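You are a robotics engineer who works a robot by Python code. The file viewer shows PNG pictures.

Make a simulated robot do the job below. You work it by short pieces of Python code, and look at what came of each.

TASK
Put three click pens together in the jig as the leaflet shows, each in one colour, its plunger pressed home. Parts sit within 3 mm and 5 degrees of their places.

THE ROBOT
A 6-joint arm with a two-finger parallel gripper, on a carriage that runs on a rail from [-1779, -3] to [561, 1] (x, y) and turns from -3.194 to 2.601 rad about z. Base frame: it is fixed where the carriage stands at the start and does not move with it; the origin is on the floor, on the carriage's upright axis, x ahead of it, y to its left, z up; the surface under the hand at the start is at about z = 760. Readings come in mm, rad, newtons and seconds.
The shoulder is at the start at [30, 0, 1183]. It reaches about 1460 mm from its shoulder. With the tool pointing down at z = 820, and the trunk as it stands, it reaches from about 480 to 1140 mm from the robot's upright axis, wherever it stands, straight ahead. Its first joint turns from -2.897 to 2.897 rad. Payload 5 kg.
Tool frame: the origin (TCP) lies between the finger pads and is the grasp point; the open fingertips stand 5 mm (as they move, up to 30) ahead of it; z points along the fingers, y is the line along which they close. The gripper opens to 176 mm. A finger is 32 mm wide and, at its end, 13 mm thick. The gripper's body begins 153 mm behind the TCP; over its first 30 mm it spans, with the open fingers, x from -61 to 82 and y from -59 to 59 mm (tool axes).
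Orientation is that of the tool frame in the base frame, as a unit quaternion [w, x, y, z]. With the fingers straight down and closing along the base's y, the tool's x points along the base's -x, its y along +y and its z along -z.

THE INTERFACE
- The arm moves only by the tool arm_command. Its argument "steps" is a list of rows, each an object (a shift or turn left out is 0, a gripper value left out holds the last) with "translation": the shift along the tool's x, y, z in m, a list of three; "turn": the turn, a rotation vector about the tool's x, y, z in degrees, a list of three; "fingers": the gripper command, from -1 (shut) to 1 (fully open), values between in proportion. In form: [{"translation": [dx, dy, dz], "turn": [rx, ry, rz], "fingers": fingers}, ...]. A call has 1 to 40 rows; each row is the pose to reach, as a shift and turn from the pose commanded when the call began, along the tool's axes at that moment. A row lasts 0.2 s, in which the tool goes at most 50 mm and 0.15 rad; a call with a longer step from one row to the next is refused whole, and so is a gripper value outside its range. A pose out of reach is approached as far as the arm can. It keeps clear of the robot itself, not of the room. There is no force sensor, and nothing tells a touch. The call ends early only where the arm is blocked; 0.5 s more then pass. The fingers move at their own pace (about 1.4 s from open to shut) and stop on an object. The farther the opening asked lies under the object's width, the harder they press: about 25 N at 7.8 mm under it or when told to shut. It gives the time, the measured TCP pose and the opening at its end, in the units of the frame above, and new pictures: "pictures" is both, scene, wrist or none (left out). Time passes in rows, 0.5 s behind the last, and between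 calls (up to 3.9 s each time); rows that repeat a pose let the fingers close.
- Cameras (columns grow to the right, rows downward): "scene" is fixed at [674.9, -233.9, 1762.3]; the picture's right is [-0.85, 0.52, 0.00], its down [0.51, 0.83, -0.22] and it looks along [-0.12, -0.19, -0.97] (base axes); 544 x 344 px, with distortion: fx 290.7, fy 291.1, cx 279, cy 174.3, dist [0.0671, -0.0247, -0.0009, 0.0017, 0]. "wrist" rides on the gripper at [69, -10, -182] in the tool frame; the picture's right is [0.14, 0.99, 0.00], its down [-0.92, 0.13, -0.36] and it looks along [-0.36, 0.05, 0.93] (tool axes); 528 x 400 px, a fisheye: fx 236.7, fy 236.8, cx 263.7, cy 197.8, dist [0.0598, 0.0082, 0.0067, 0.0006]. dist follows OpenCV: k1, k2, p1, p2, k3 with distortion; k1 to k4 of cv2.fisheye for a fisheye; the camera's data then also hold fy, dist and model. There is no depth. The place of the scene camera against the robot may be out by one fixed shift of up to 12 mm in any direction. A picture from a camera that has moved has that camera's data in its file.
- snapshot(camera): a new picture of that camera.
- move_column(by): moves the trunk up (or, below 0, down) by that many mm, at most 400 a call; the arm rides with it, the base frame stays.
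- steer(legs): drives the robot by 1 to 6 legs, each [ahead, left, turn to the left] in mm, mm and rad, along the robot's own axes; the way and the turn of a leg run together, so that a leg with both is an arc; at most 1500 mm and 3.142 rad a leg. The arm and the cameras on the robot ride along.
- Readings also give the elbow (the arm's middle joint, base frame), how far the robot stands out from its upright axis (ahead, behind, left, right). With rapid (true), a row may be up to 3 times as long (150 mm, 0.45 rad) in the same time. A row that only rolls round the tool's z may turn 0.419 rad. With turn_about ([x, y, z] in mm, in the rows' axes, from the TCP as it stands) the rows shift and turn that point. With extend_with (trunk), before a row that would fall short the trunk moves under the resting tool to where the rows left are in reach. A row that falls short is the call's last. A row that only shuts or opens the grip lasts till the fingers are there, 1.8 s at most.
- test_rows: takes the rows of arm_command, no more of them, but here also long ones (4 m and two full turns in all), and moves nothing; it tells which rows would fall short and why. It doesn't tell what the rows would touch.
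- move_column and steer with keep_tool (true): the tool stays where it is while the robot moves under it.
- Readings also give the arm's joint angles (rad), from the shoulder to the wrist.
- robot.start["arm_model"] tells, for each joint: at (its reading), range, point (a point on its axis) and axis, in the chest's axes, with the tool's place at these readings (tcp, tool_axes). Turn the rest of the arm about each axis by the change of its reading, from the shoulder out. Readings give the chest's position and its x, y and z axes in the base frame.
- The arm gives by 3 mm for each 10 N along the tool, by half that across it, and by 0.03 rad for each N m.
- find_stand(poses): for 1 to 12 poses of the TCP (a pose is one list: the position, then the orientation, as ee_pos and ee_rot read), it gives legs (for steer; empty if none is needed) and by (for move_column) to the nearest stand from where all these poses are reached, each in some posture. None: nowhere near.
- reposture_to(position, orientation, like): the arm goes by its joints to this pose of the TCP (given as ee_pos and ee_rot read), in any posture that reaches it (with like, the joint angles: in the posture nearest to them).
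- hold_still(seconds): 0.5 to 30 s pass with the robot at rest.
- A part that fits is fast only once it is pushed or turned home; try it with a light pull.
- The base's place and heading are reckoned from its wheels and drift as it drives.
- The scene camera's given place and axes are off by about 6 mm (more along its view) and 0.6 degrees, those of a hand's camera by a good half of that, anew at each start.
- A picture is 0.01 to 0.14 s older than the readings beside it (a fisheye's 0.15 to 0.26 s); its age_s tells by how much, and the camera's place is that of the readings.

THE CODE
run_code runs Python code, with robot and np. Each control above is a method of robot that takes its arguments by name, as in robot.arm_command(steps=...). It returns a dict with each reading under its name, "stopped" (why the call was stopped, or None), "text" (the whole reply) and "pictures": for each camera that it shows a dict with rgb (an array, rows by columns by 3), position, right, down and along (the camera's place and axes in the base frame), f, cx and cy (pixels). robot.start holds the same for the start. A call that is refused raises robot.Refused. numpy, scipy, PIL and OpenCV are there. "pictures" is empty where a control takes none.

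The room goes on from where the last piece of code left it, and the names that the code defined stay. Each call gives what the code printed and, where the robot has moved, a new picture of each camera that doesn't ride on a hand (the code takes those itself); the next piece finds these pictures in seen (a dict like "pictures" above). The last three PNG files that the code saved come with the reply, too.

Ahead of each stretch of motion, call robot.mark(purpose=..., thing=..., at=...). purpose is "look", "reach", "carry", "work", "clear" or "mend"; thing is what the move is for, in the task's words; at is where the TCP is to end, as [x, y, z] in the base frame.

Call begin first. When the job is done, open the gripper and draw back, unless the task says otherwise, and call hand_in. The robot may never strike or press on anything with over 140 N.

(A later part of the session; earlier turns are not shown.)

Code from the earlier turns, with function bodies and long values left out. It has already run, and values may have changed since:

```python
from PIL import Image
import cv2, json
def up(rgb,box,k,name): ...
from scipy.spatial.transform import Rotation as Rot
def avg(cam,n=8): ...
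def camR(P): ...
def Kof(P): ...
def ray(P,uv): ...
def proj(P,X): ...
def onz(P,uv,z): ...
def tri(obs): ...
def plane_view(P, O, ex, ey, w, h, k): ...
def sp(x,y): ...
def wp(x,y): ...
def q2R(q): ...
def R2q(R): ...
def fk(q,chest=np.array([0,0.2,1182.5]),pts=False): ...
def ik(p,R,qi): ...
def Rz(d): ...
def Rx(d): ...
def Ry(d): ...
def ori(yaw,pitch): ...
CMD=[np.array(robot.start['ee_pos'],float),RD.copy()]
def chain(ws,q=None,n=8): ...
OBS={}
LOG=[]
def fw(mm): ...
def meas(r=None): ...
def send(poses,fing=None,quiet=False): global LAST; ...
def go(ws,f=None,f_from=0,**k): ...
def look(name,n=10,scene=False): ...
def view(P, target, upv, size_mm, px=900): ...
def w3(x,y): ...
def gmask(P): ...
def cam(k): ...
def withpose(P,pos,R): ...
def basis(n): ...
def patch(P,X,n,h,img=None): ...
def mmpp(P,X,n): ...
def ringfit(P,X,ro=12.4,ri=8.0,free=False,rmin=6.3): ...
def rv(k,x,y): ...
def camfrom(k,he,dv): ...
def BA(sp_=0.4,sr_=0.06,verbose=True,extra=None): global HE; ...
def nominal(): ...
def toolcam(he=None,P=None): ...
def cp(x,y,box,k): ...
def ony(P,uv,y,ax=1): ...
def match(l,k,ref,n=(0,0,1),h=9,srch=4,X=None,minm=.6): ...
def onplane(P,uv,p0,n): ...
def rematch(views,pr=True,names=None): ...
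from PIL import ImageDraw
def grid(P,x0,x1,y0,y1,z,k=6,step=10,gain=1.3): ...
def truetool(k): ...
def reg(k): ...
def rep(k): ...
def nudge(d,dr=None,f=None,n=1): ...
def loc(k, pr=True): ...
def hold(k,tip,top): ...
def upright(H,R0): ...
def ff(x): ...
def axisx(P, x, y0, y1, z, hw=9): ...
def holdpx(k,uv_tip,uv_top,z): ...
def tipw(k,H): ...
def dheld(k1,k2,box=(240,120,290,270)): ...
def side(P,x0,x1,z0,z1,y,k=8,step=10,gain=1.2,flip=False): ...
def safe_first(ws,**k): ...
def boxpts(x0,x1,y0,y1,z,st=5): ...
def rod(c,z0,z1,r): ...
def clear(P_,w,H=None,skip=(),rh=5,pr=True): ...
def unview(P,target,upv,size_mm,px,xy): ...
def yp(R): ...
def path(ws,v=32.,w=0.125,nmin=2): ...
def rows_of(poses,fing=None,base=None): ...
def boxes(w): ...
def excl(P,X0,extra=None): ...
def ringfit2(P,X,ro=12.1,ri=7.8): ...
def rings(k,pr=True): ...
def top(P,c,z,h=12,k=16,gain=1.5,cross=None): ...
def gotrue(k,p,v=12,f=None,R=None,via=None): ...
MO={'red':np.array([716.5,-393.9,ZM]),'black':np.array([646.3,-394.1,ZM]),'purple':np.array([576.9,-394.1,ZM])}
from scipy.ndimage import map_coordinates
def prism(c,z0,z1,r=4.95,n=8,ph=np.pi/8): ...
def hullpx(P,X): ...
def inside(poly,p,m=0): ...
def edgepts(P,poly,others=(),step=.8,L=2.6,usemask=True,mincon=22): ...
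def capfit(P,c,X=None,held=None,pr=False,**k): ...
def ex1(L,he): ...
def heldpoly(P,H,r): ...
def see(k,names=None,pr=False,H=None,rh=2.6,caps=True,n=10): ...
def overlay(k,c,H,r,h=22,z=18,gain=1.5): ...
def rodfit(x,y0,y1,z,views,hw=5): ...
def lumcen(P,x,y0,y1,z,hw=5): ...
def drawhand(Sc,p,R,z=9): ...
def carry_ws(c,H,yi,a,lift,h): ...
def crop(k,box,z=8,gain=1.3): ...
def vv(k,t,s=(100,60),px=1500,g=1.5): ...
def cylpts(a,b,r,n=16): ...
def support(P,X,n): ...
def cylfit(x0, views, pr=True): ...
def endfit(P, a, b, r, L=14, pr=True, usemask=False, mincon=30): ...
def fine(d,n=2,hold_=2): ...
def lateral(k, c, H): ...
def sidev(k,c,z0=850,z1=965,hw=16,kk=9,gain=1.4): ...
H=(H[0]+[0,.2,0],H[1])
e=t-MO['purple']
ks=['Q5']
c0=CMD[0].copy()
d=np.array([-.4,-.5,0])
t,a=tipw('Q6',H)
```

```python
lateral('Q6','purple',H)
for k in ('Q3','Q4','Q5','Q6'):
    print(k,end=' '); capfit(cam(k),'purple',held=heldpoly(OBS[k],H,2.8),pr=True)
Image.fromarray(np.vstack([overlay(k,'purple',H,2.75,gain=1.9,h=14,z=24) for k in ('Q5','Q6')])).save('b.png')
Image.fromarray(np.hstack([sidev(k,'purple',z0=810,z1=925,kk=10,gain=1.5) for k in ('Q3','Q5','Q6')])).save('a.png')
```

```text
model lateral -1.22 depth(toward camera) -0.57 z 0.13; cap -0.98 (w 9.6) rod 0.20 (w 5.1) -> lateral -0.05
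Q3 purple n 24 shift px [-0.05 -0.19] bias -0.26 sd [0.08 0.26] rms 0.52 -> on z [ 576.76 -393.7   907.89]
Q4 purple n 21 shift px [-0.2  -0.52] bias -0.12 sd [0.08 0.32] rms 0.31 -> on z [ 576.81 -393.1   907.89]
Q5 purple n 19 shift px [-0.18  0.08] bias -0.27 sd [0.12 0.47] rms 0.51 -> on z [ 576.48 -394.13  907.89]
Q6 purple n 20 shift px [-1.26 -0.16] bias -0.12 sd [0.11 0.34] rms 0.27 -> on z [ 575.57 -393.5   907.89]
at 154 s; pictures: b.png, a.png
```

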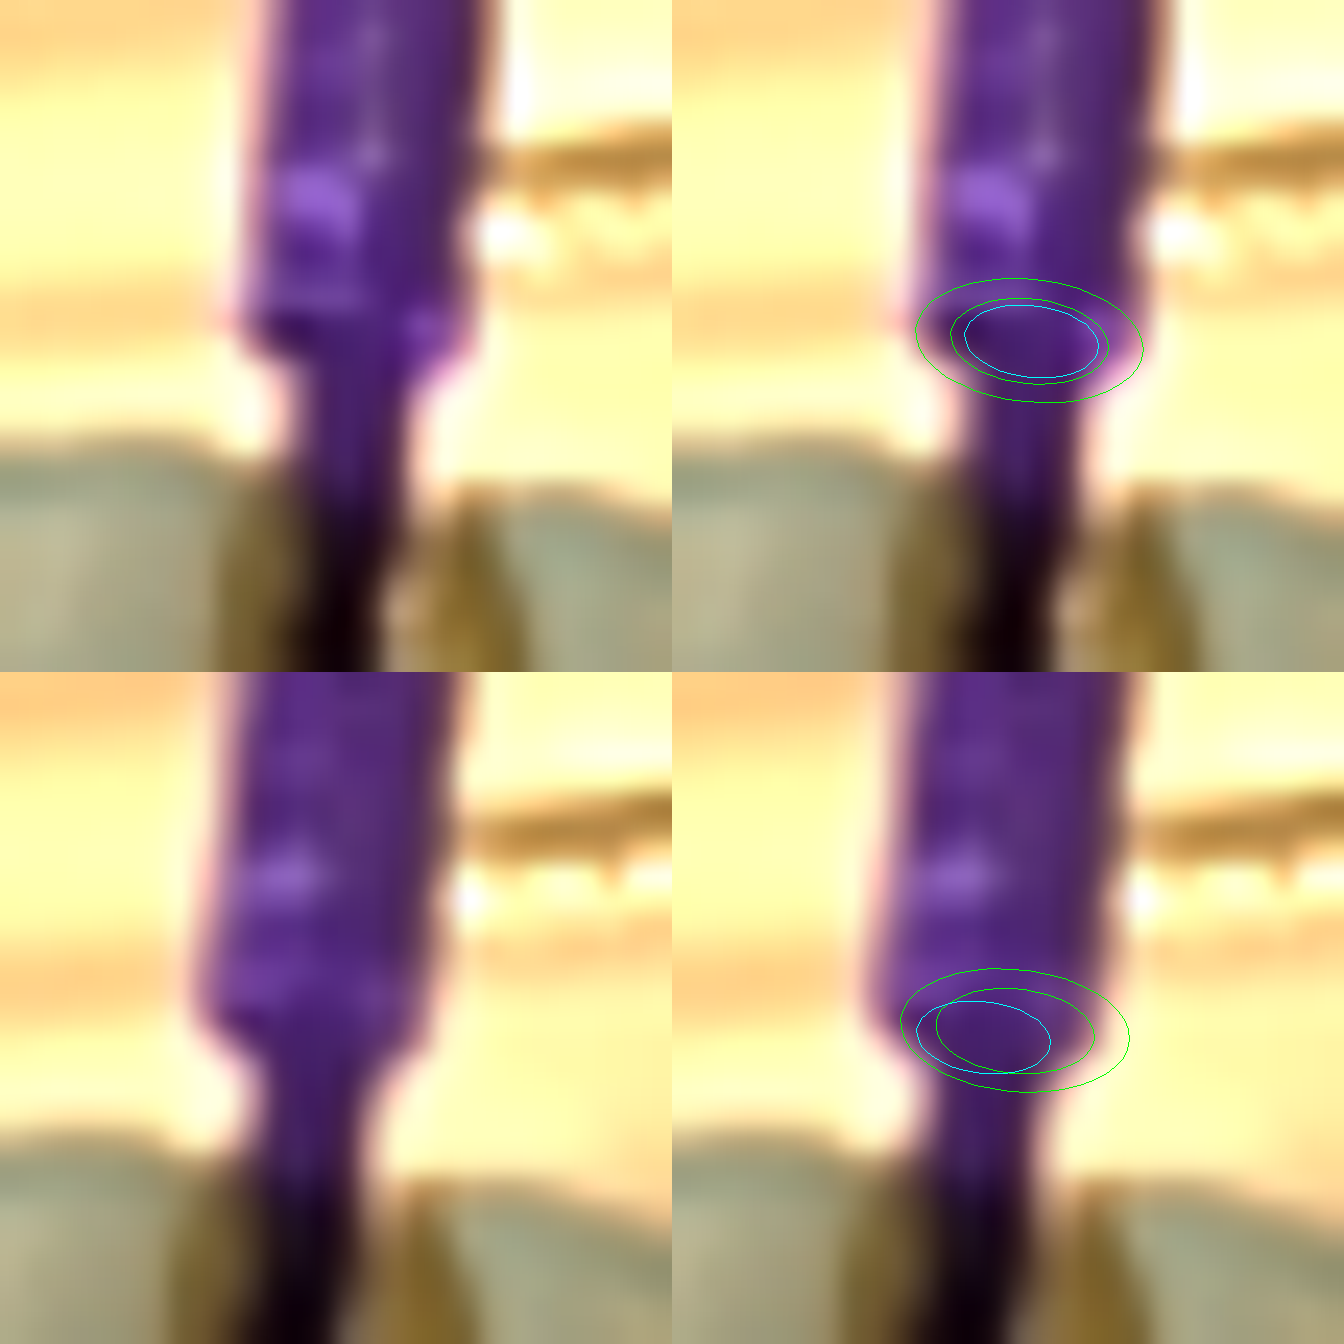

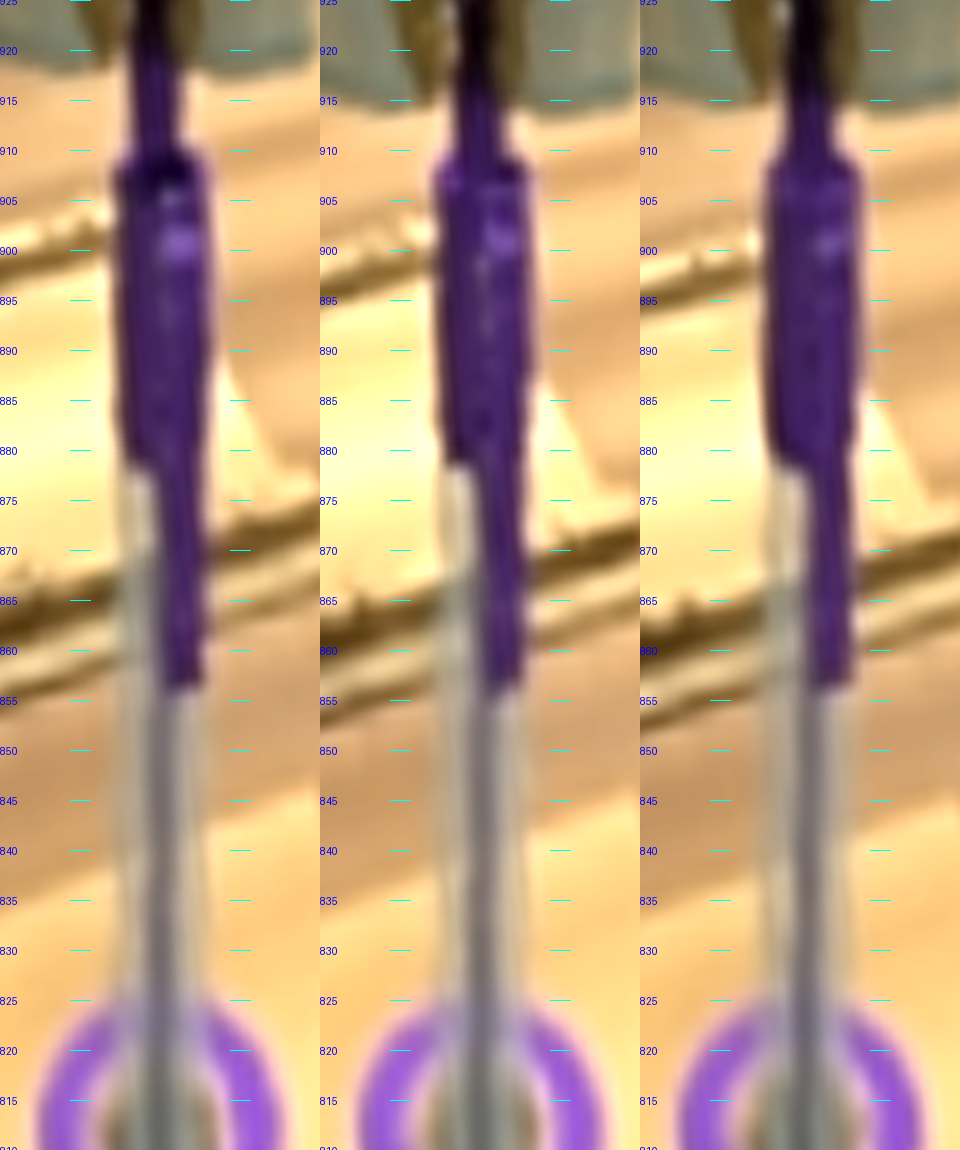

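```python
robot.mark(purpose='mend',thing='purple plunger',at=[586,-373,961])
fine([.4,0,13],n=3,hold_=2)
P=see('Q7',H=H,rh=2.8,caps=False,n=16); t,a=tipw('Q7',H); print(t-MO['purple']); lateral('Q7','purple',H)
o=capfit(cam('Q7'),'purple',held=heldpoly(P,H,2.8),pr=True)
p,R=truetool('Q7'); uv=endfit(cam('Q7'),p+R@H[0],p+R@H[1],2.6,5)
for k in ('W3','W6','V3','V5','Y3','Z3','Z7'): print(k,end=' '); capfit(cam(k),'purple',pr=True)
Image.fromarray(overlay('Q7','purple',H,2.65,gain=1.4,h=16,z=24)).save('b.png')
Image.fromarray(np.hstack([crop(k,(235,110,300,230),z=8,gain=1.3) for k in ('Q3','Q7')])).save('a.png')
```

```text
t 155.4 pos [ 586.5 -373.3  961.9] err [ 0.67 -0.41  0.66] rot err deg [-0.24  0.06  0.09] w 4.9 q [0.237, 0.752, 0.0, 2.056, -1.094, 0.899, 2.726] chest [-0.0, 0.1, 1182.5]
Q7 dv [-0.5   0.76 -0.38  0.05  0.08 -0.1 ] n 11 cost 15.5
Q7 true [ 586.26 -372.76  961.65] -cmd [0.43 0.13 0.41] [-0.08  0.07  0.01] -read [-0.24  0.54 -0.25] [ 0.16  0.01 -0.08]
[-0.23 -0.23  8.45]
model lateral -0.08 depth(toward camera) -0.31 z 8.45; cap 0.20 (w 9.5) rod 0.35 (w 5.1) -> lateral 0.07
purple n 32 shift px [ 0.19 -0.46] bias -0.12 sd [0.08 0.14] rms 0.49 -> on z [ 577.16 -393.29  907.89]
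end fit n 29 shift [ 0.54 -0.55] bias 0.04 sd [0.07 0.13]
W3 purple n 30 shift px [-0.1  -0.57] bias -0.05 sd [0.09 0.15] rms 0.33 -> on z [ 577.1  -392.9   907.89]
W6 purple n 32 shift px [-0.23 -0.3 ] bias -0.04 sd [0.09 0.14] rms 0.44 -> on z [ 576.88 -393.15  907.89]
V3 purple n 25 shift px [ 0.03 -0.27] bias -0.06 sd [0.12 0.19] rms 0.44 -> on z [ 577.12 -393.44  907.89]
V5 purple n 27 shift px [-0.25 -0.28] bias 0.09 sd [0.12 0.18] rms 0.51 -> on z [ 577.03 -393.09  907.89]
Y3 purple n 23 shift px [ 0.01 -0.26] bias -0.07 sd [0.11 0.2 ] rms 0.46 -> on z [ 577.08 -393.48  907.89]
Z3 purple n 28 shift px [-0.13 -0.2 ] bias -0.08 sd [0.09 0.17] rms 0.45 -> on z [ 576.75 -393.62  907.89]
Z7 purple n 29 shift px [-0.13 -0.16] bias -0.03 sd [0.08 0.15] rms 0.45 -> on z [ 576.74 -393.67  907.89]
at 155 s; pictures: scene, b.png, a.png
```

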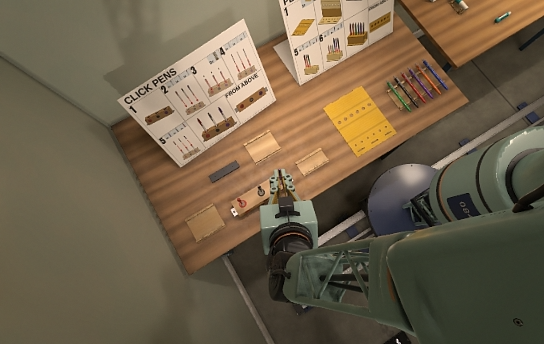

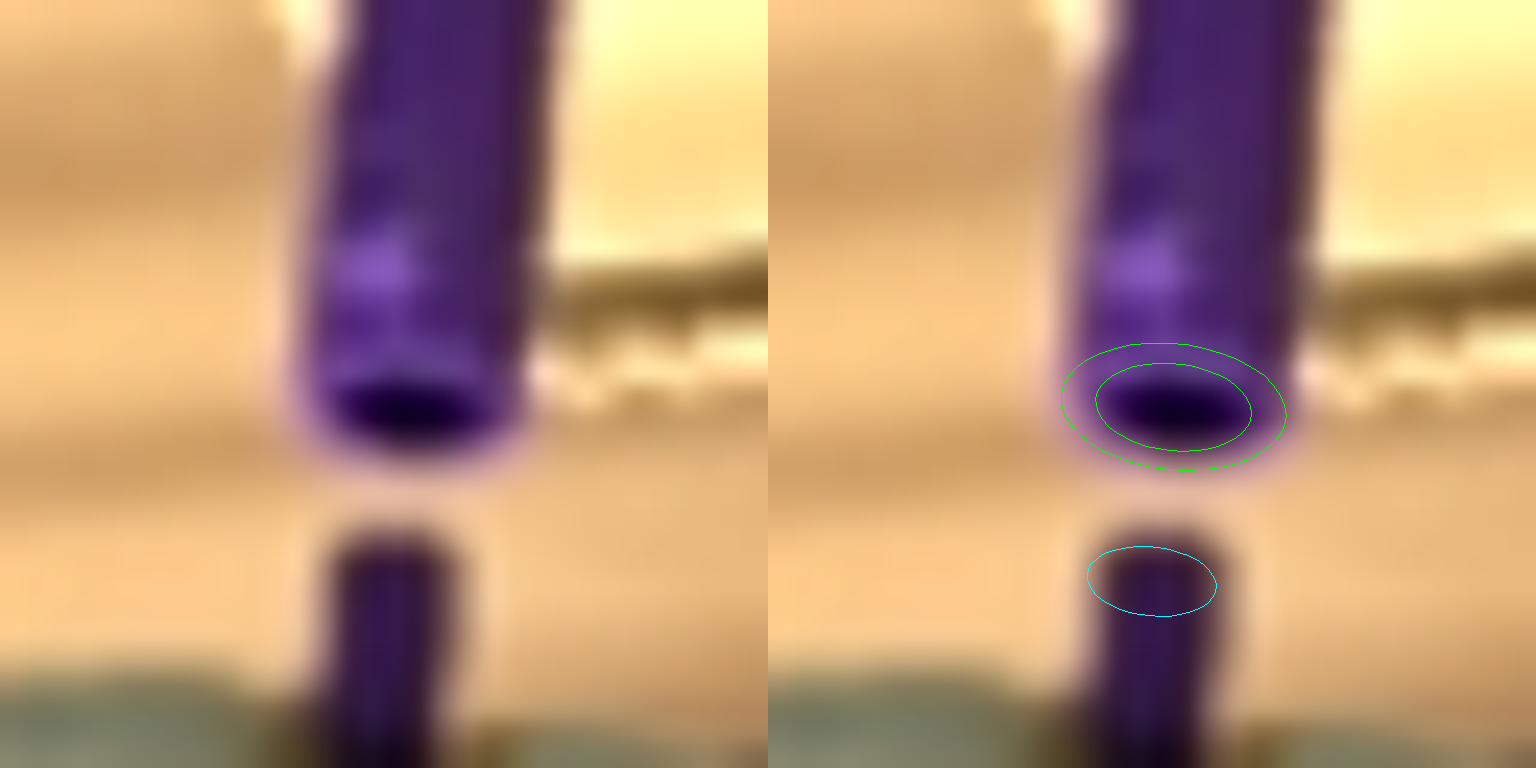

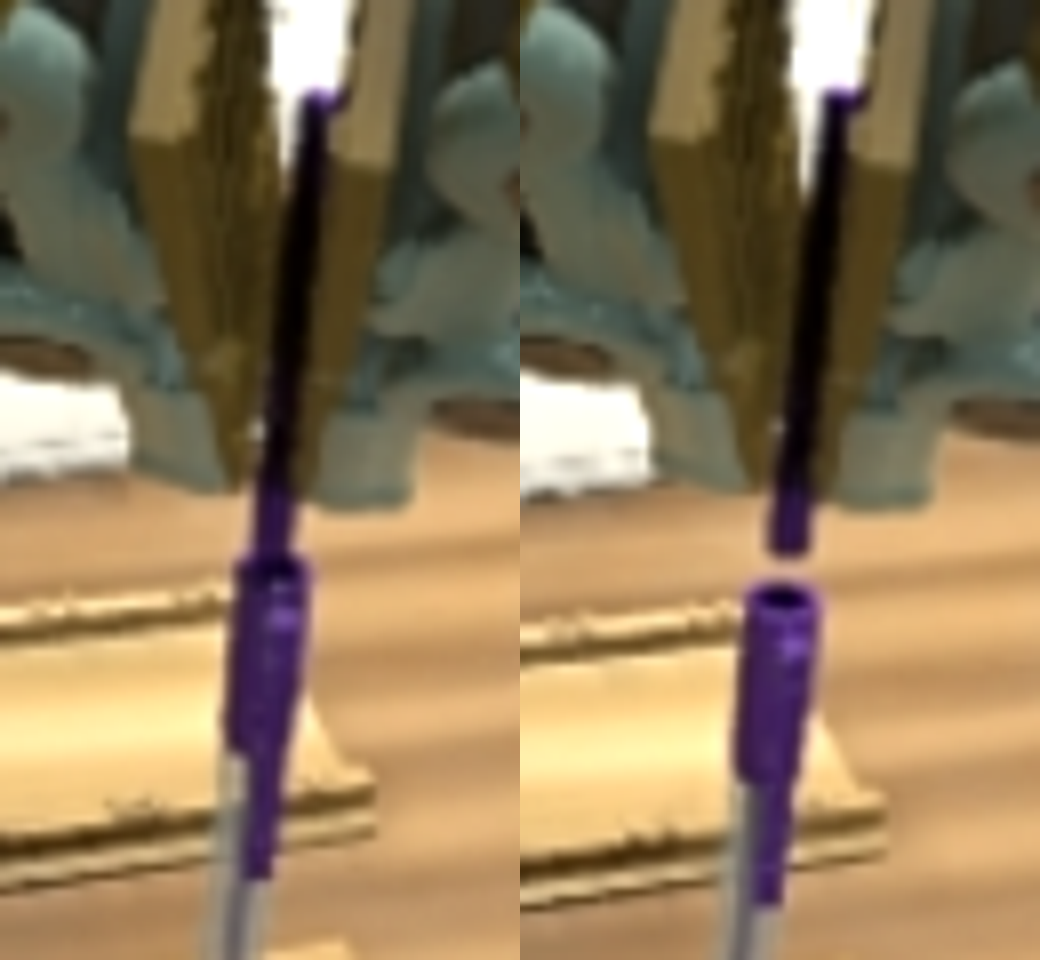

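```python
Image.fromarray(overlay('Q7','purple',H,2.5)).save('a.png')
Image.fromarray(np.clip(OBS['Q7']['rgb']*1.3,0,255).astype(np.uint8)).resize((1056,800),Image.BICUBIC).save('b.png')
```

```text
at 155 s; pictures: a.png, b.png
```

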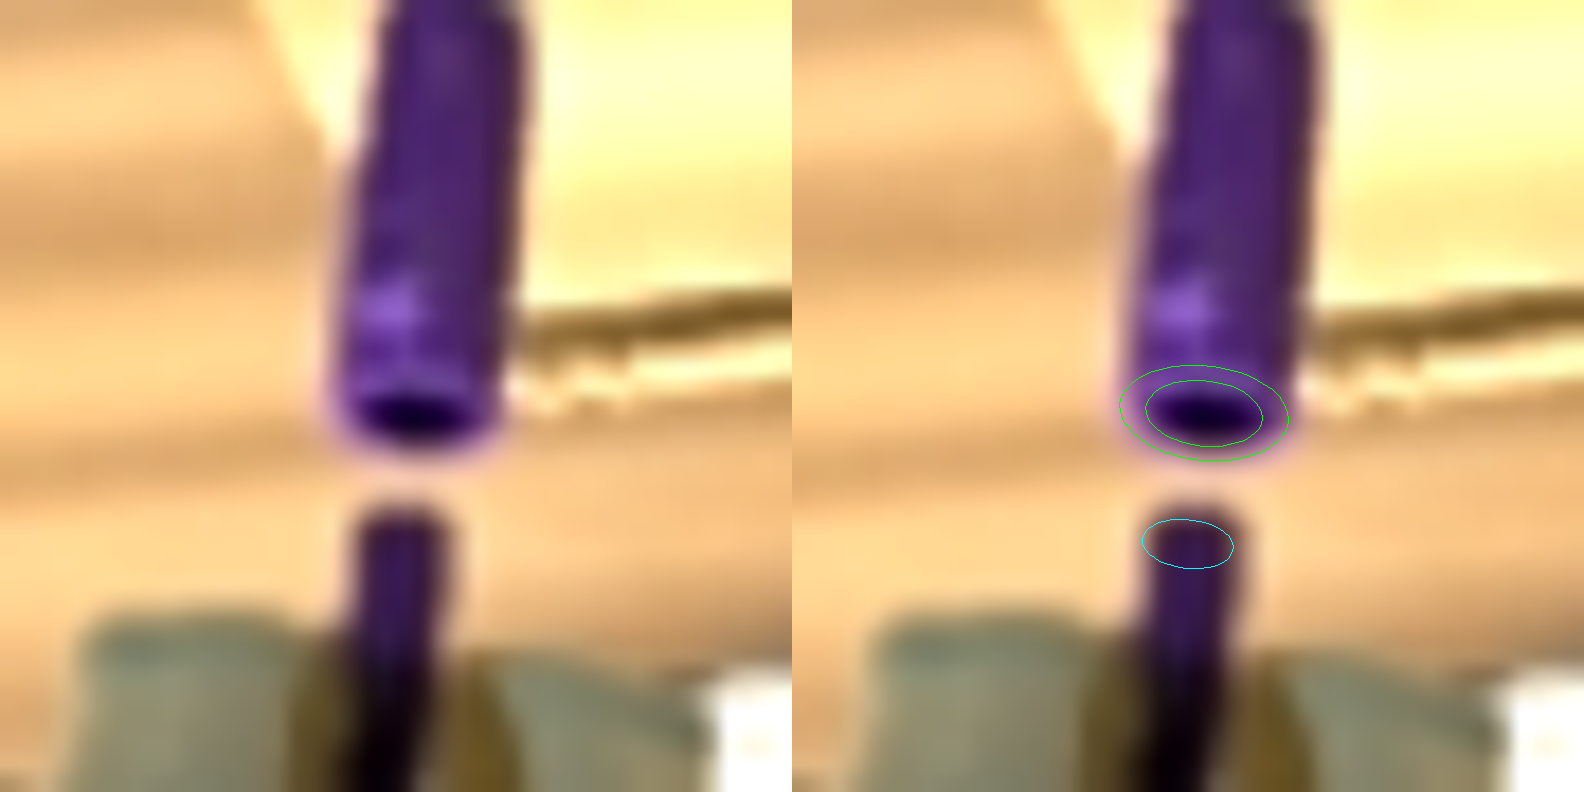

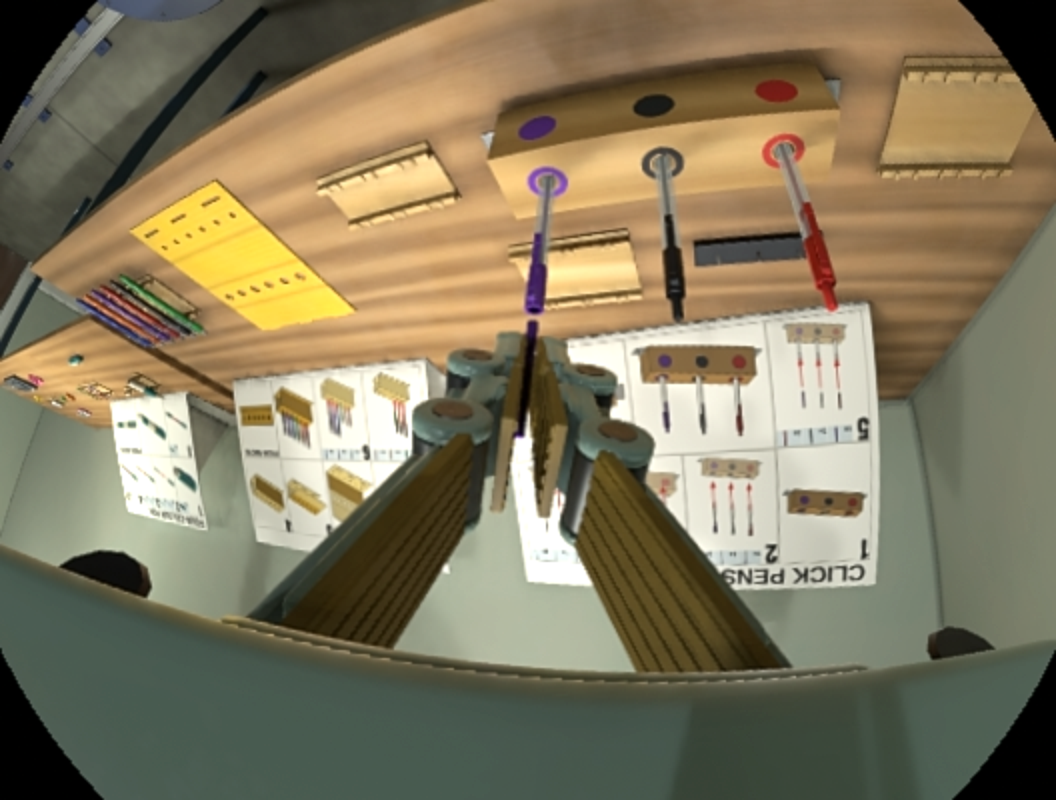

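```python
robot.mark(purpose='carry',thing='purple plunger',at=[586,-373,937])
fine([0,0,-7.2],n=2,hold_=1)
see('Q8',H=H,caps=False)
t,a=tipw('Q8',H); print(t-MO['purple'],a)
lateral('Q8','purple',H)
Image.fromarray(overlay('Q8','purple',H,2.5)).save('a.png')
```

```text
t 156.2 pos [ 586.8 -372.4  953.3] err [ 0.97  0.49 -0.74] rot err deg [-0.33  0.13 -0.02] w 4.9 q [0.236, 0.766, 0.0, 2.054, -1.103, 0.897, 2.74] chest [0.1, 0.3, 1182.5]
Q8 dv [ 0.35  0.11  0.53 -0.1   0.12 -0.05] n 11 cost 16.3
Q8 true [ 586.8  -373.    955.32] -cmd [ 0.97 -0.12  1.28] [-0.36  0.12 -0.07] -read [ 0.   -0.6   2.02] [-0.03 -0.01 -0.05]
[ 0.24 -0.68  2.23] [ 0.   -0.01 -1.  ]
model lateral 0.52 depth(toward camera) -0.51 z 2.23; cap -0.08 (w 9.5) rod 0.33 (w 5.0) -> lateral 0.92
at 156 s; pictures: scene, a.png
```

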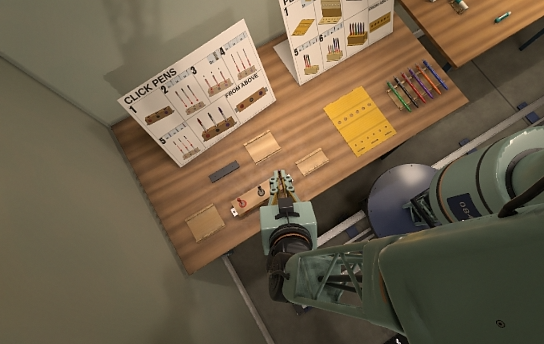

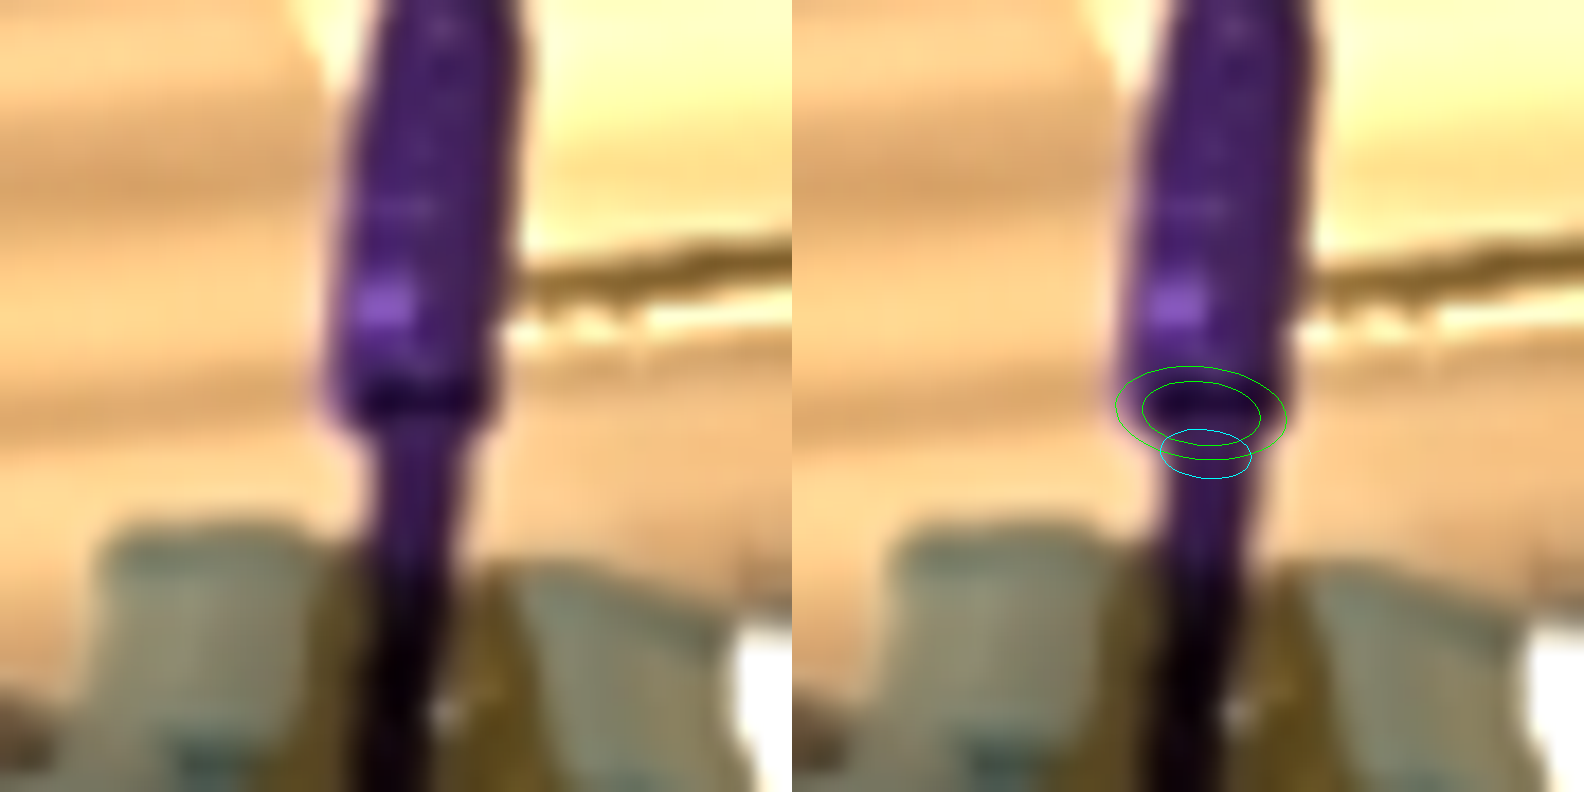

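```python
fine([-0.62,0.72,-1.3],n=1,hold_=2)
see('Q9',H=H,caps=False)
t,a=tipw('Q9',H); print(t-MO['purple'],a)
lateral('Q9','purple',H)
Image.fromarray(overlay('Q9','purple',H,2.5)).save('a.png')
```

```text
t 156.8 pos [ 586.4 -371.4  953.8] err [1.19 0.77 1.06] rot err deg [-0.09  0.03  0.08] w 4.9 q [0.236, 0.764, 0.0, 2.056, -1.103, 0.895, 2.742] chest [-0.1, 0.3, 1182.5]
Q9 dv [-0.27 -0.18 -0.42  0.06  0.07  0.01] n 11 cost 10.2
Q9 true [ 586.16 -371.48  953.65] -cmd [0.95 0.68 0.91] [-0.17  0.05  0.06] -read [-0.24 -0.08 -0.15] [-0.08  0.02 -0.02]
[-0.3   0.97  0.48] [ 0. -0. -1.]
model lateral -0.68 depth(toward camera) 0.75 z 0.48; cap -0.65 (w 9.6) rod 0.30 (w 5.2) -> lateral 0.27
at 157 s; pictures: scene, a.png
```

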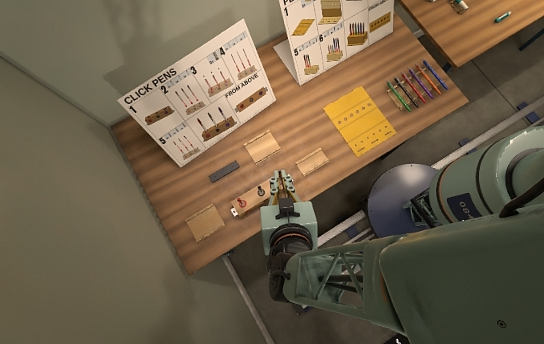

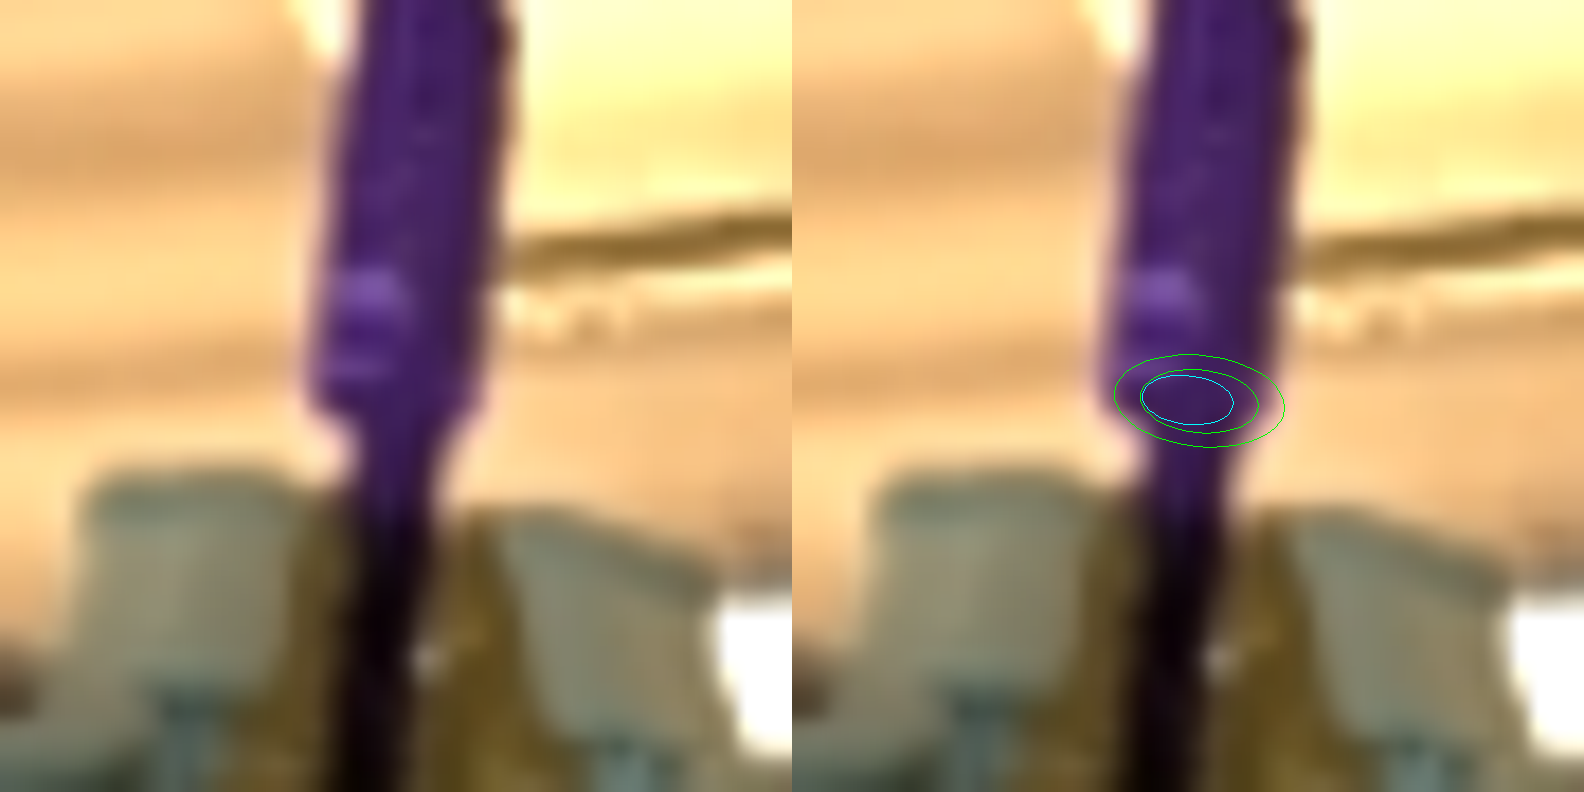

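```python
print(list(OBS.keys())[-30:])
ims=[]
for k in list(OBS.keys())[-8:]:
    try:
        t,a=tipw(k,H); print(k,(t-MO['purple']).round(2))
        lateral(k,'purple',H)
        capfit(cam(k),'purple',held=heldpoly(cam(k),H,2.7),pr=True)
        P=cam(k); u=proj(P,MO['purple'])[0]
        h=11; z=18
        M=np.array([[1/z,0,u[0]-h],[0,1/z,u[1]-h]])
        im=cv2.warpAffine(P['rgb'].astype(np.float32),M,(2*h*z,2*h*z),flags=cv2.INTER_CUBIC|cv2.WARP_INVERSE_MAP)
        im=Image.fromarray(np.clip(255*(np.clip(im,0,255)/130.)**.8,0,255).astype(np.uint8)); d=ImageDraw.Draw(im); d.text((5,5),k,fill=(0,0,255)); d.line([h*z-5,h*z,h*z+5,h*z],fill=(0,255,0)); d.line([h*z,h*z-5,h*z,h*z+5],fill=(0,255,0))
        ims.append(np.array(im))
    except Exception as e: print(k,e)
while len(ims)<8: ims.append(ims[0]*0)
Image.fromarray(np.vstack([np.hstack(ims[:4]),np.hstack(ims[4:8])])).save('a.png')
```

```text
['W5', 'W6', 'X1', 'X2', 'X3', 'X4', 'X5', 'Y1', 'Y2', 'Y3', 'Y4', 'Y5', 'Y6', 'Y7', 'Z1', 'Z2', 'Z3', 'Z4', 'Z5', 'Z6', 'Z7', 'Q1', 'Q2', 'Q3', 'Q4', 'Q5', 'Q6', 'Q7', 'Q8', 'Q9']
Q2 [-104.71   19.18 -133.39]
model lateral -104.55 depth(toward camera) 18.99 z -133.39; cap -0.33 (w 14.0) rod 0.77 (w 4.5) -> lateral -103.45
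purple n 43 shift px [-0.38  0.91] bias -0.06 sd [0.21 0.09] rms 0.84 -> on z [ 575.81 -395.15  907.89]
Q3 [ 0.43 -0.17  3.89]
model lateral 0.49 depth(toward camera) 0.03 z 3.89; cap -0.17 (w 9.5) rod 0.00 (w 5.1) -> lateral 0.66
purple n 24 shift px [-0.05 -0.19] bias -0.26 sd [0.08 0.26] rms 0.52 -> on z [ 576.76 -393.7   907.89]
Q4 [ 0.81 -0.49  1.4 ]
model lateral 0.95 depth(toward camera) -0.10 z 1.40; cap -0.18 (w 9.6) rod -0.03 (w 5.1) -> lateral 1.10
purple n 21 shift px [-0.2  -0.52] bias -0.12 sd [0.08 0.32] rms 0.31 -> on z [ 576.81 -393.1   907.89]
Q5 [0.45 0.87 0.61]
model lateral 0.04 depth(toward camera) 0.98 z 0.61; cap -0.30 (w 9.5) rod -0.05 (w 5.2) -> lateral 0.29
purple n 20 shift px [-0.17  0.02] bias -0.27 sd [0.12 0.35] rms 0.5 -> on z [ 576.52 -394.03  907.89]
Q6 [-1.35 -0.    0.13]
model lateral -1.22 depth(toward camera) -0.57 z 0.13; cap -0.98 (w 9.6) rod 0.20 (w 5.1) -> lateral -0.05
purple n 20 shift px [-1.26 -0.16] bias -0.12 sd [0.11 0.34] rms 0.27 -> on z [ 575.56 -393.5   907.89]
Q7 [-0.23 -0.23  8.45]
model lateral -0.08 depth(toward camera) -0.31 z 8.45; cap 0.20 (w 9.5) rod 0.35 (w 5.1) -> lateral 0.07
purple n 32 shift px [ 0.19 -0.46] bias -0.12 sd [0.08 0.14] rms 0.49 -> on z [ 577.16 -393.29  907.89]
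Q8 [ 0.24 -0.68  2.23]
model lateral 0.52 depth(toward camera) -0.51 z 2.23; cap -0.08 (w 9.5) rod 0.33 (w 5.0) -> lateral 0.92
purple n 23 shift px [ 0.06 -0.38] bias -0.24 sd [0.08 0.28] rms 0.41 -> on z [ 576.98 -393.39  907.89]
Q9 [-0.3   0.97  0.48]
model lateral -0.68 depth(toward camera) 0.75 z 0.48; cap -0.65 (w 9.6) rod 0.30 (w 5.2) -> lateral 0.27
purple n 20 shift px [-0.77 -0.17] bias -0.16 sd [0.11 0.35] rms 0.34 -> on z [ 576.05 -393.58  907.89]
at 157 s; pictures: a.png
```

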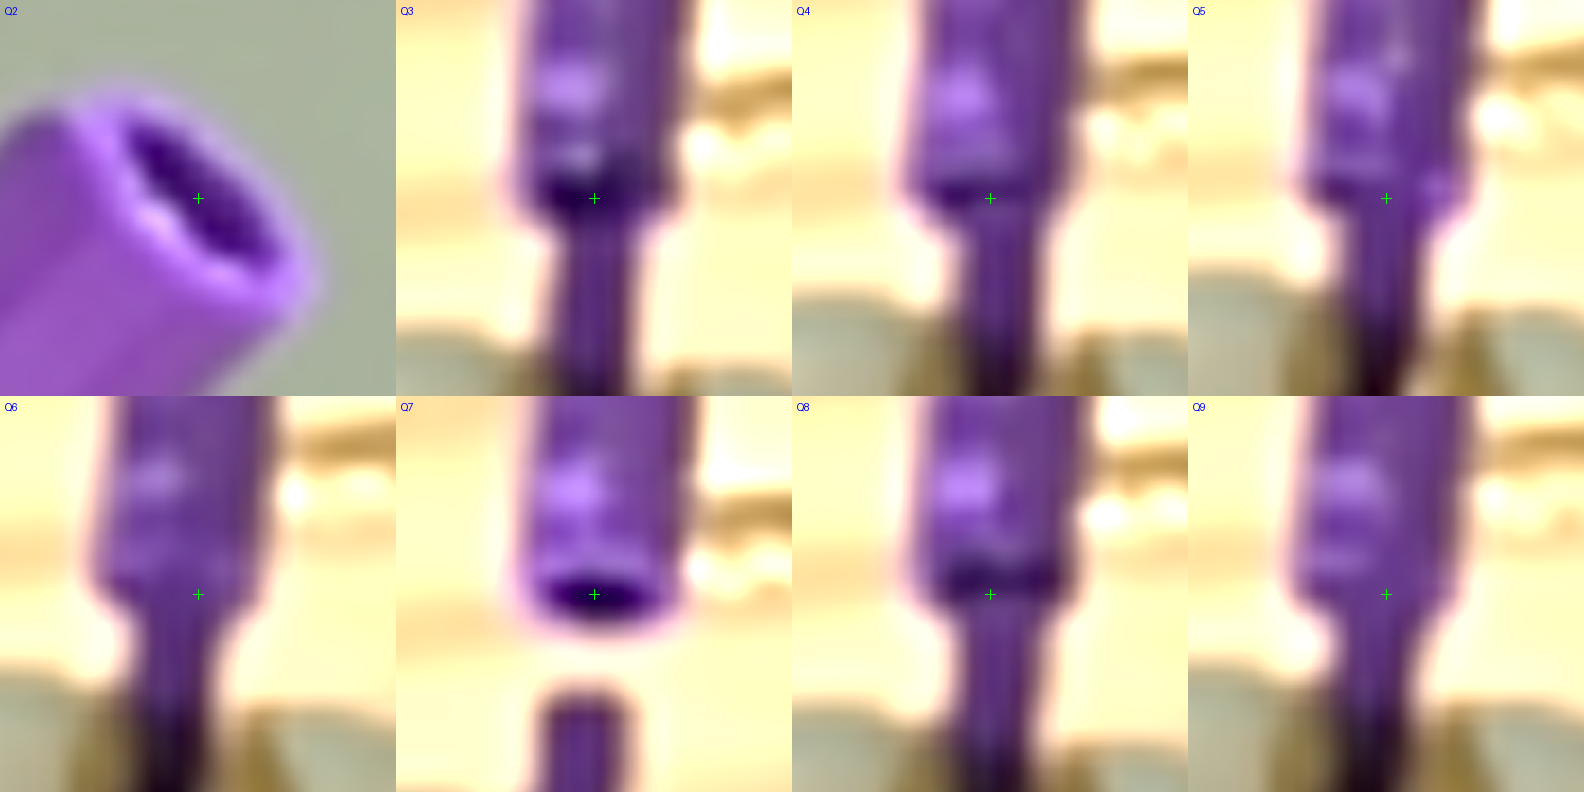

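```python
for l in LOG[-9:]: print(l[0].round(2),(l[2]-l[0]).round(2),np.degrees(Rot.from_matrix(l[3]@l[1].T).as_rotvec()).round(2),l[4])
def prof(k,c,H,lat0=0,hw=1.2):
    P=cam(k); p,R=truetool(k); X=p+R@H[0]; lat=R[:,1]
    los=MO[c]-P['position']; los/=np.linalg.norm(los); upv=np.cross(lat,los); upv/=np.linalg.norm(upv)
    if upv[2]>0: upv=-upv
    X0=MO[c]+lat*(((X-MO[c])@lat)+lat0)
    t=np.arange(-6,7.01,.1); out=[]
    for ch in range(3):
        g=[]
        for s in np.linspace(-hw,hw,7):
            q=proj(P,X0+s*lat+t[:,None]*upv); g.append(map_coordinates(P['rgb'][...,ch].astype(float),[q[:,1],q[:,0]],order=3))
        out.append(np.mean(g,0))
    return t,np.array(out),(X-MO[c])@upv,upv
W_=1400;Hh=800
im=Image.new('RGB',(W_,Hh),'white'); d=ImageDraw.Draw(im)
cols={'Q3':'gray','Q4':'orange','Q5':'green','Q6':'black','Q7':'cyan','Q8':'blue','Q9':'red'}
for i,(k,cl_) in enumerate(cols.items()):
    t,g,v_,upv=prof(k,'purple',H,.2); y=g[2]+g[0]
    d.line([((a+6)*100+50,Hh-b*4) for a,b in zip(t,y)],fill=cl_,width=2); d.text((10,10+15*i),k+' v=%.2f'%v_,fill=cl_)
for a in range(-6,8): d.line([(a+6)*100+50,Hh-20,(a+6)*100+50,Hh],fill='black'); d.text(((a+6)*100+54,Hh-20),str(a),fill='black')
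im.save('a.png'); print(upv)
ims=[]
for k,c in (('Y4','red'),('Y5','red'),('Y6','red'),('Y7','red'),('Z4','black'),('Z5','black'),('Z6','black'),('Z7','black')):
    P=cam(k); u=proj(P,MO[c])[0]; h=11; z=18
    M=np.array([[1/z,0,u[0]-h],[0,1/z,u[1]-h]])
    im=cv2.warpAffine(P['rgb'].astype(np.float32),M,(2*h*z,2*h*z),flags=cv2.INTER_CUBIC|cv2.WARP_INVERSE_MAP)
    im=Image.fromarray(np.clip(255*(np.clip(im,0,255)/(200. if c=='red' else 80.))**.8,0,255).astype(np.uint8)); d=ImageDraw.Draw(im); d.text((5,5),k,fill=(0,0,255)); d.line([h*z-5,h*z,h*z+5,h*z],fill=(0,255,0)); d.line([h*z,h*z-5,h*z,h*z+5],fill=(0,255,0))
    ims.append(np.array(im)); print(k,(truetool(k)[0]-MO[c]).round(2))
Image.fromarray(np.vstack([np.hstack(ims[:4]),np.hstack(ims[4:8])])).save('b.png')
```

```text
[ 471.5 -418.8  797.8] [-1.   0.5 -0.1] [ 0.23  0.12 -0.3 ] [0.979, 1.061, 0.0, 1.74, 0.464, 1.084, 0.216]
[ 472.7 -420.4  797.5] [-1.3  1.2 -0.3] [ 0.    0.14 -0.12] [0.977, 1.061, 0.0, 1.737, 0.464, 1.084, 0.22]
[ 587.43 -373.49  956.54] [-0.43 -0.41  1.36] [ 0.13 -0.13  0.03] [0.239, 0.757, 0.0, 2.056, -1.098, 0.89, 2.73]
[ 586.73 -372.89  953.84] [-0.83 -1.01  1.56] [ 0.13 -0.13  0.03] [0.239, 0.761, 0.0, 2.056, -1.101, 0.888, 2.733]
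[ 585.83 -372.39  953.44] [ 0.47 -0.41  0.46] [ 0.13 -0.13  0.03] [0.237, 0.761, 0.0, 2.056, -1.1, 0.888, 2.737]
[ 585.43 -372.89  948.24] [-0.33  0.99  4.96] [-0.44 -0.02  0.22] [0.236, 0.766, 0.0, 2.059, -1.11, 0.894, 2.751]
[ 585.83 -372.89  961.24] [ 0.67 -0.41  0.66] [-0.24  0.06  0.09] [0.237, 0.752, 0.0, 2.056, -1.094, 0.899, 2.726]
[ 585.83 -372.89  954.04] [ 0.97  0.49 -0.74] [-0.33  0.13 -0.02] [0.236, 0.766, 0.0, 2.054, -1.103, 0.897, 2.74]
[ 585.21 -372.17  952.74] [1.19 0.77 1.06] [-0.09  0.03  0.08] [0.236, 0.764, 0.0, 2.056, -1.103, 0.895, 2.742]
[ 0.23  0.48 -0.85]
Y4 [ 6.63 23.22 46.42]
Y5 [ 6.39 22.82 41.79]
Y6 [ 6.09 23.72 27.28]
Y7 [ 6.03 23.69 27.22]
Z4 [ 8.14 22.14 45.44]
Z5 [ 8.32 20.7  40.19]
Z6 [ 7.99 21.83 28.85]
Z7 [ 8.24 21.77 28.56]
at 157 s; pictures: a.png, b.png
```

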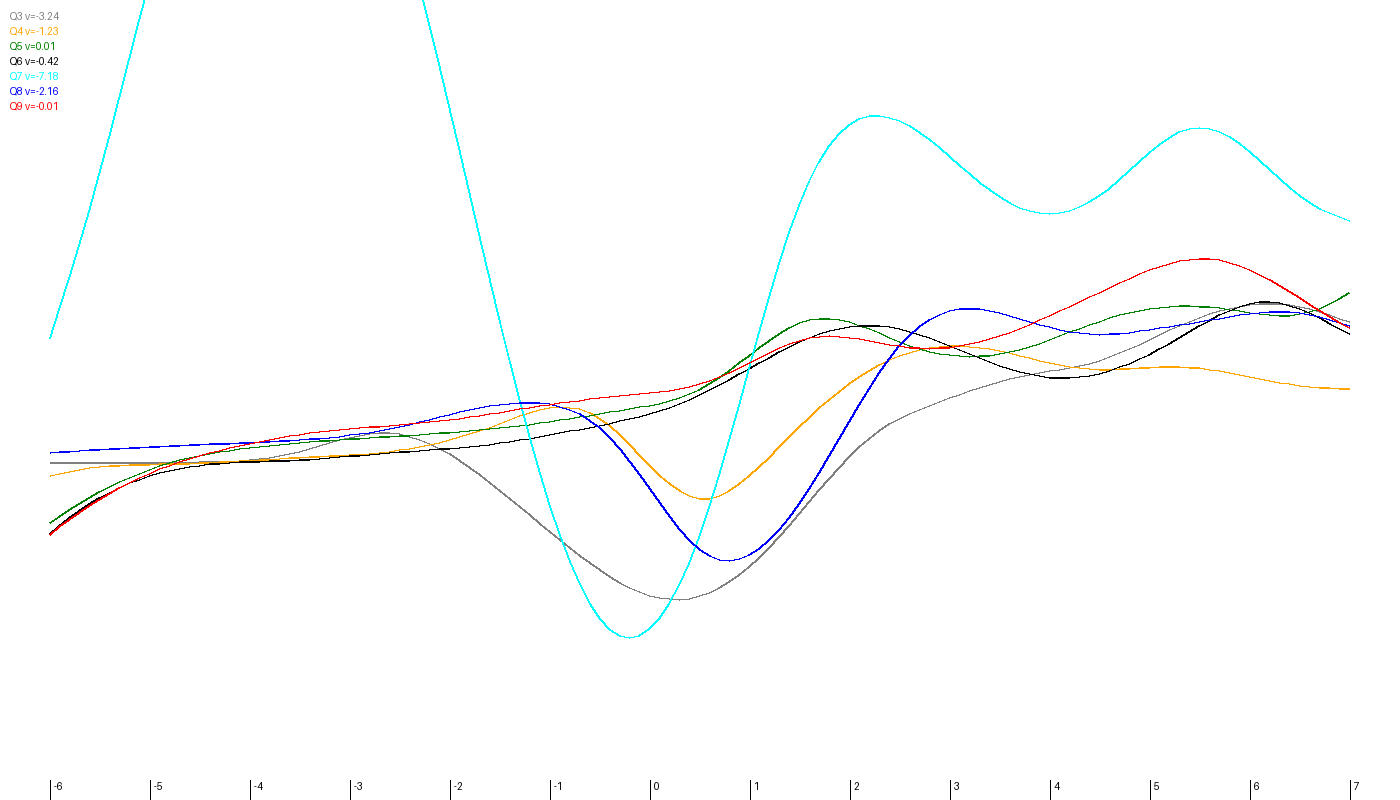

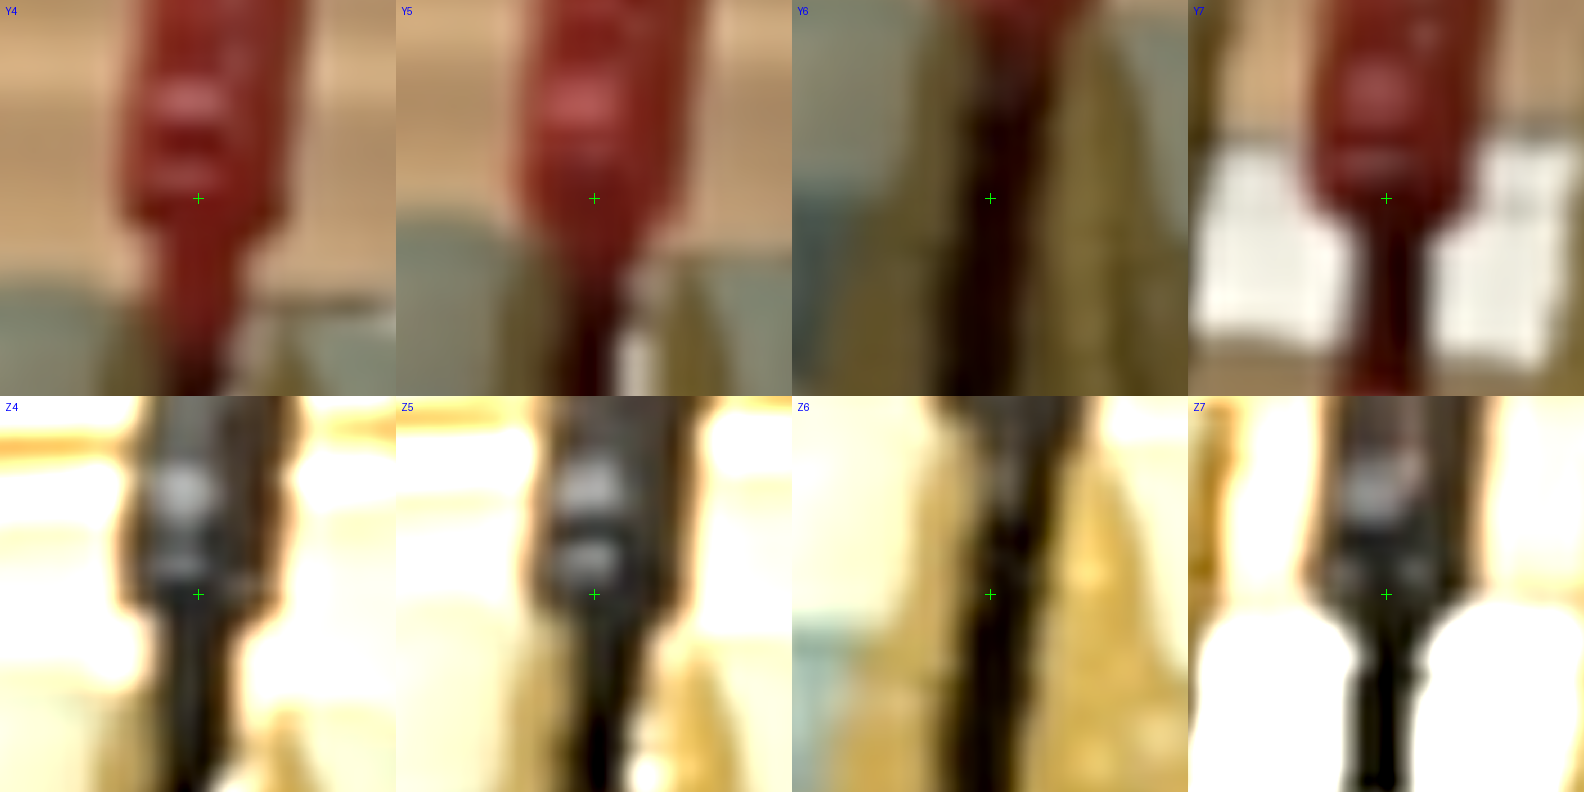

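```python
robot.mark(purpose='mend',thing='purple plunger',at=[585,-373,954])
send([(CMD[0]+[0,-.3,1.5],CMD[1])]+[(CMD[0]+[-.1,-1.1,1.5],CMD[1])]*3)
def chk(k):
    see(k,H=H,caps=False)
    t,a=tipw(k,H); print(t-MO['purple'],a)
    lateral(k,'purple',H)
    Image.fromarray(overlay(k,'purple',H,2.5,h=14,z=24,gain=1.9)).save('a.png')
chk('Q10')
```

```text
t 158.0 pos [ 585.  -372.6  953.4] err [-0.11  0.67 -0.84] rot err deg [-0.09  0.03  0.08] w 4.9 q [0.237, 0.763, 0.0, 2.059, -1.105, 0.892, 2.742] chest [-0.0, 0.2, 1182.5]
Q10 dv [-0.28 -0.44 -0.26 -0.05  0.   -0.01] n 11 cost 10.4
Q10 true [ 584.79 -372.36  953.49] -cmd [-0.32  0.91 -0.75] [-0.14  0.05  0.05] -read [-0.21  0.24  0.09] [-0.04  0.02 -0.03]
[-1.67  0.12  0.31] [ 0. -0. -1.]
model lateral -1.57 depth(toward camera) -0.59 z 0.31; cap 0.08 (w 9.5) rod 0.35 (w 5.1) -> lateral -1.29
at 158 s; pictures: scene, a.png
```

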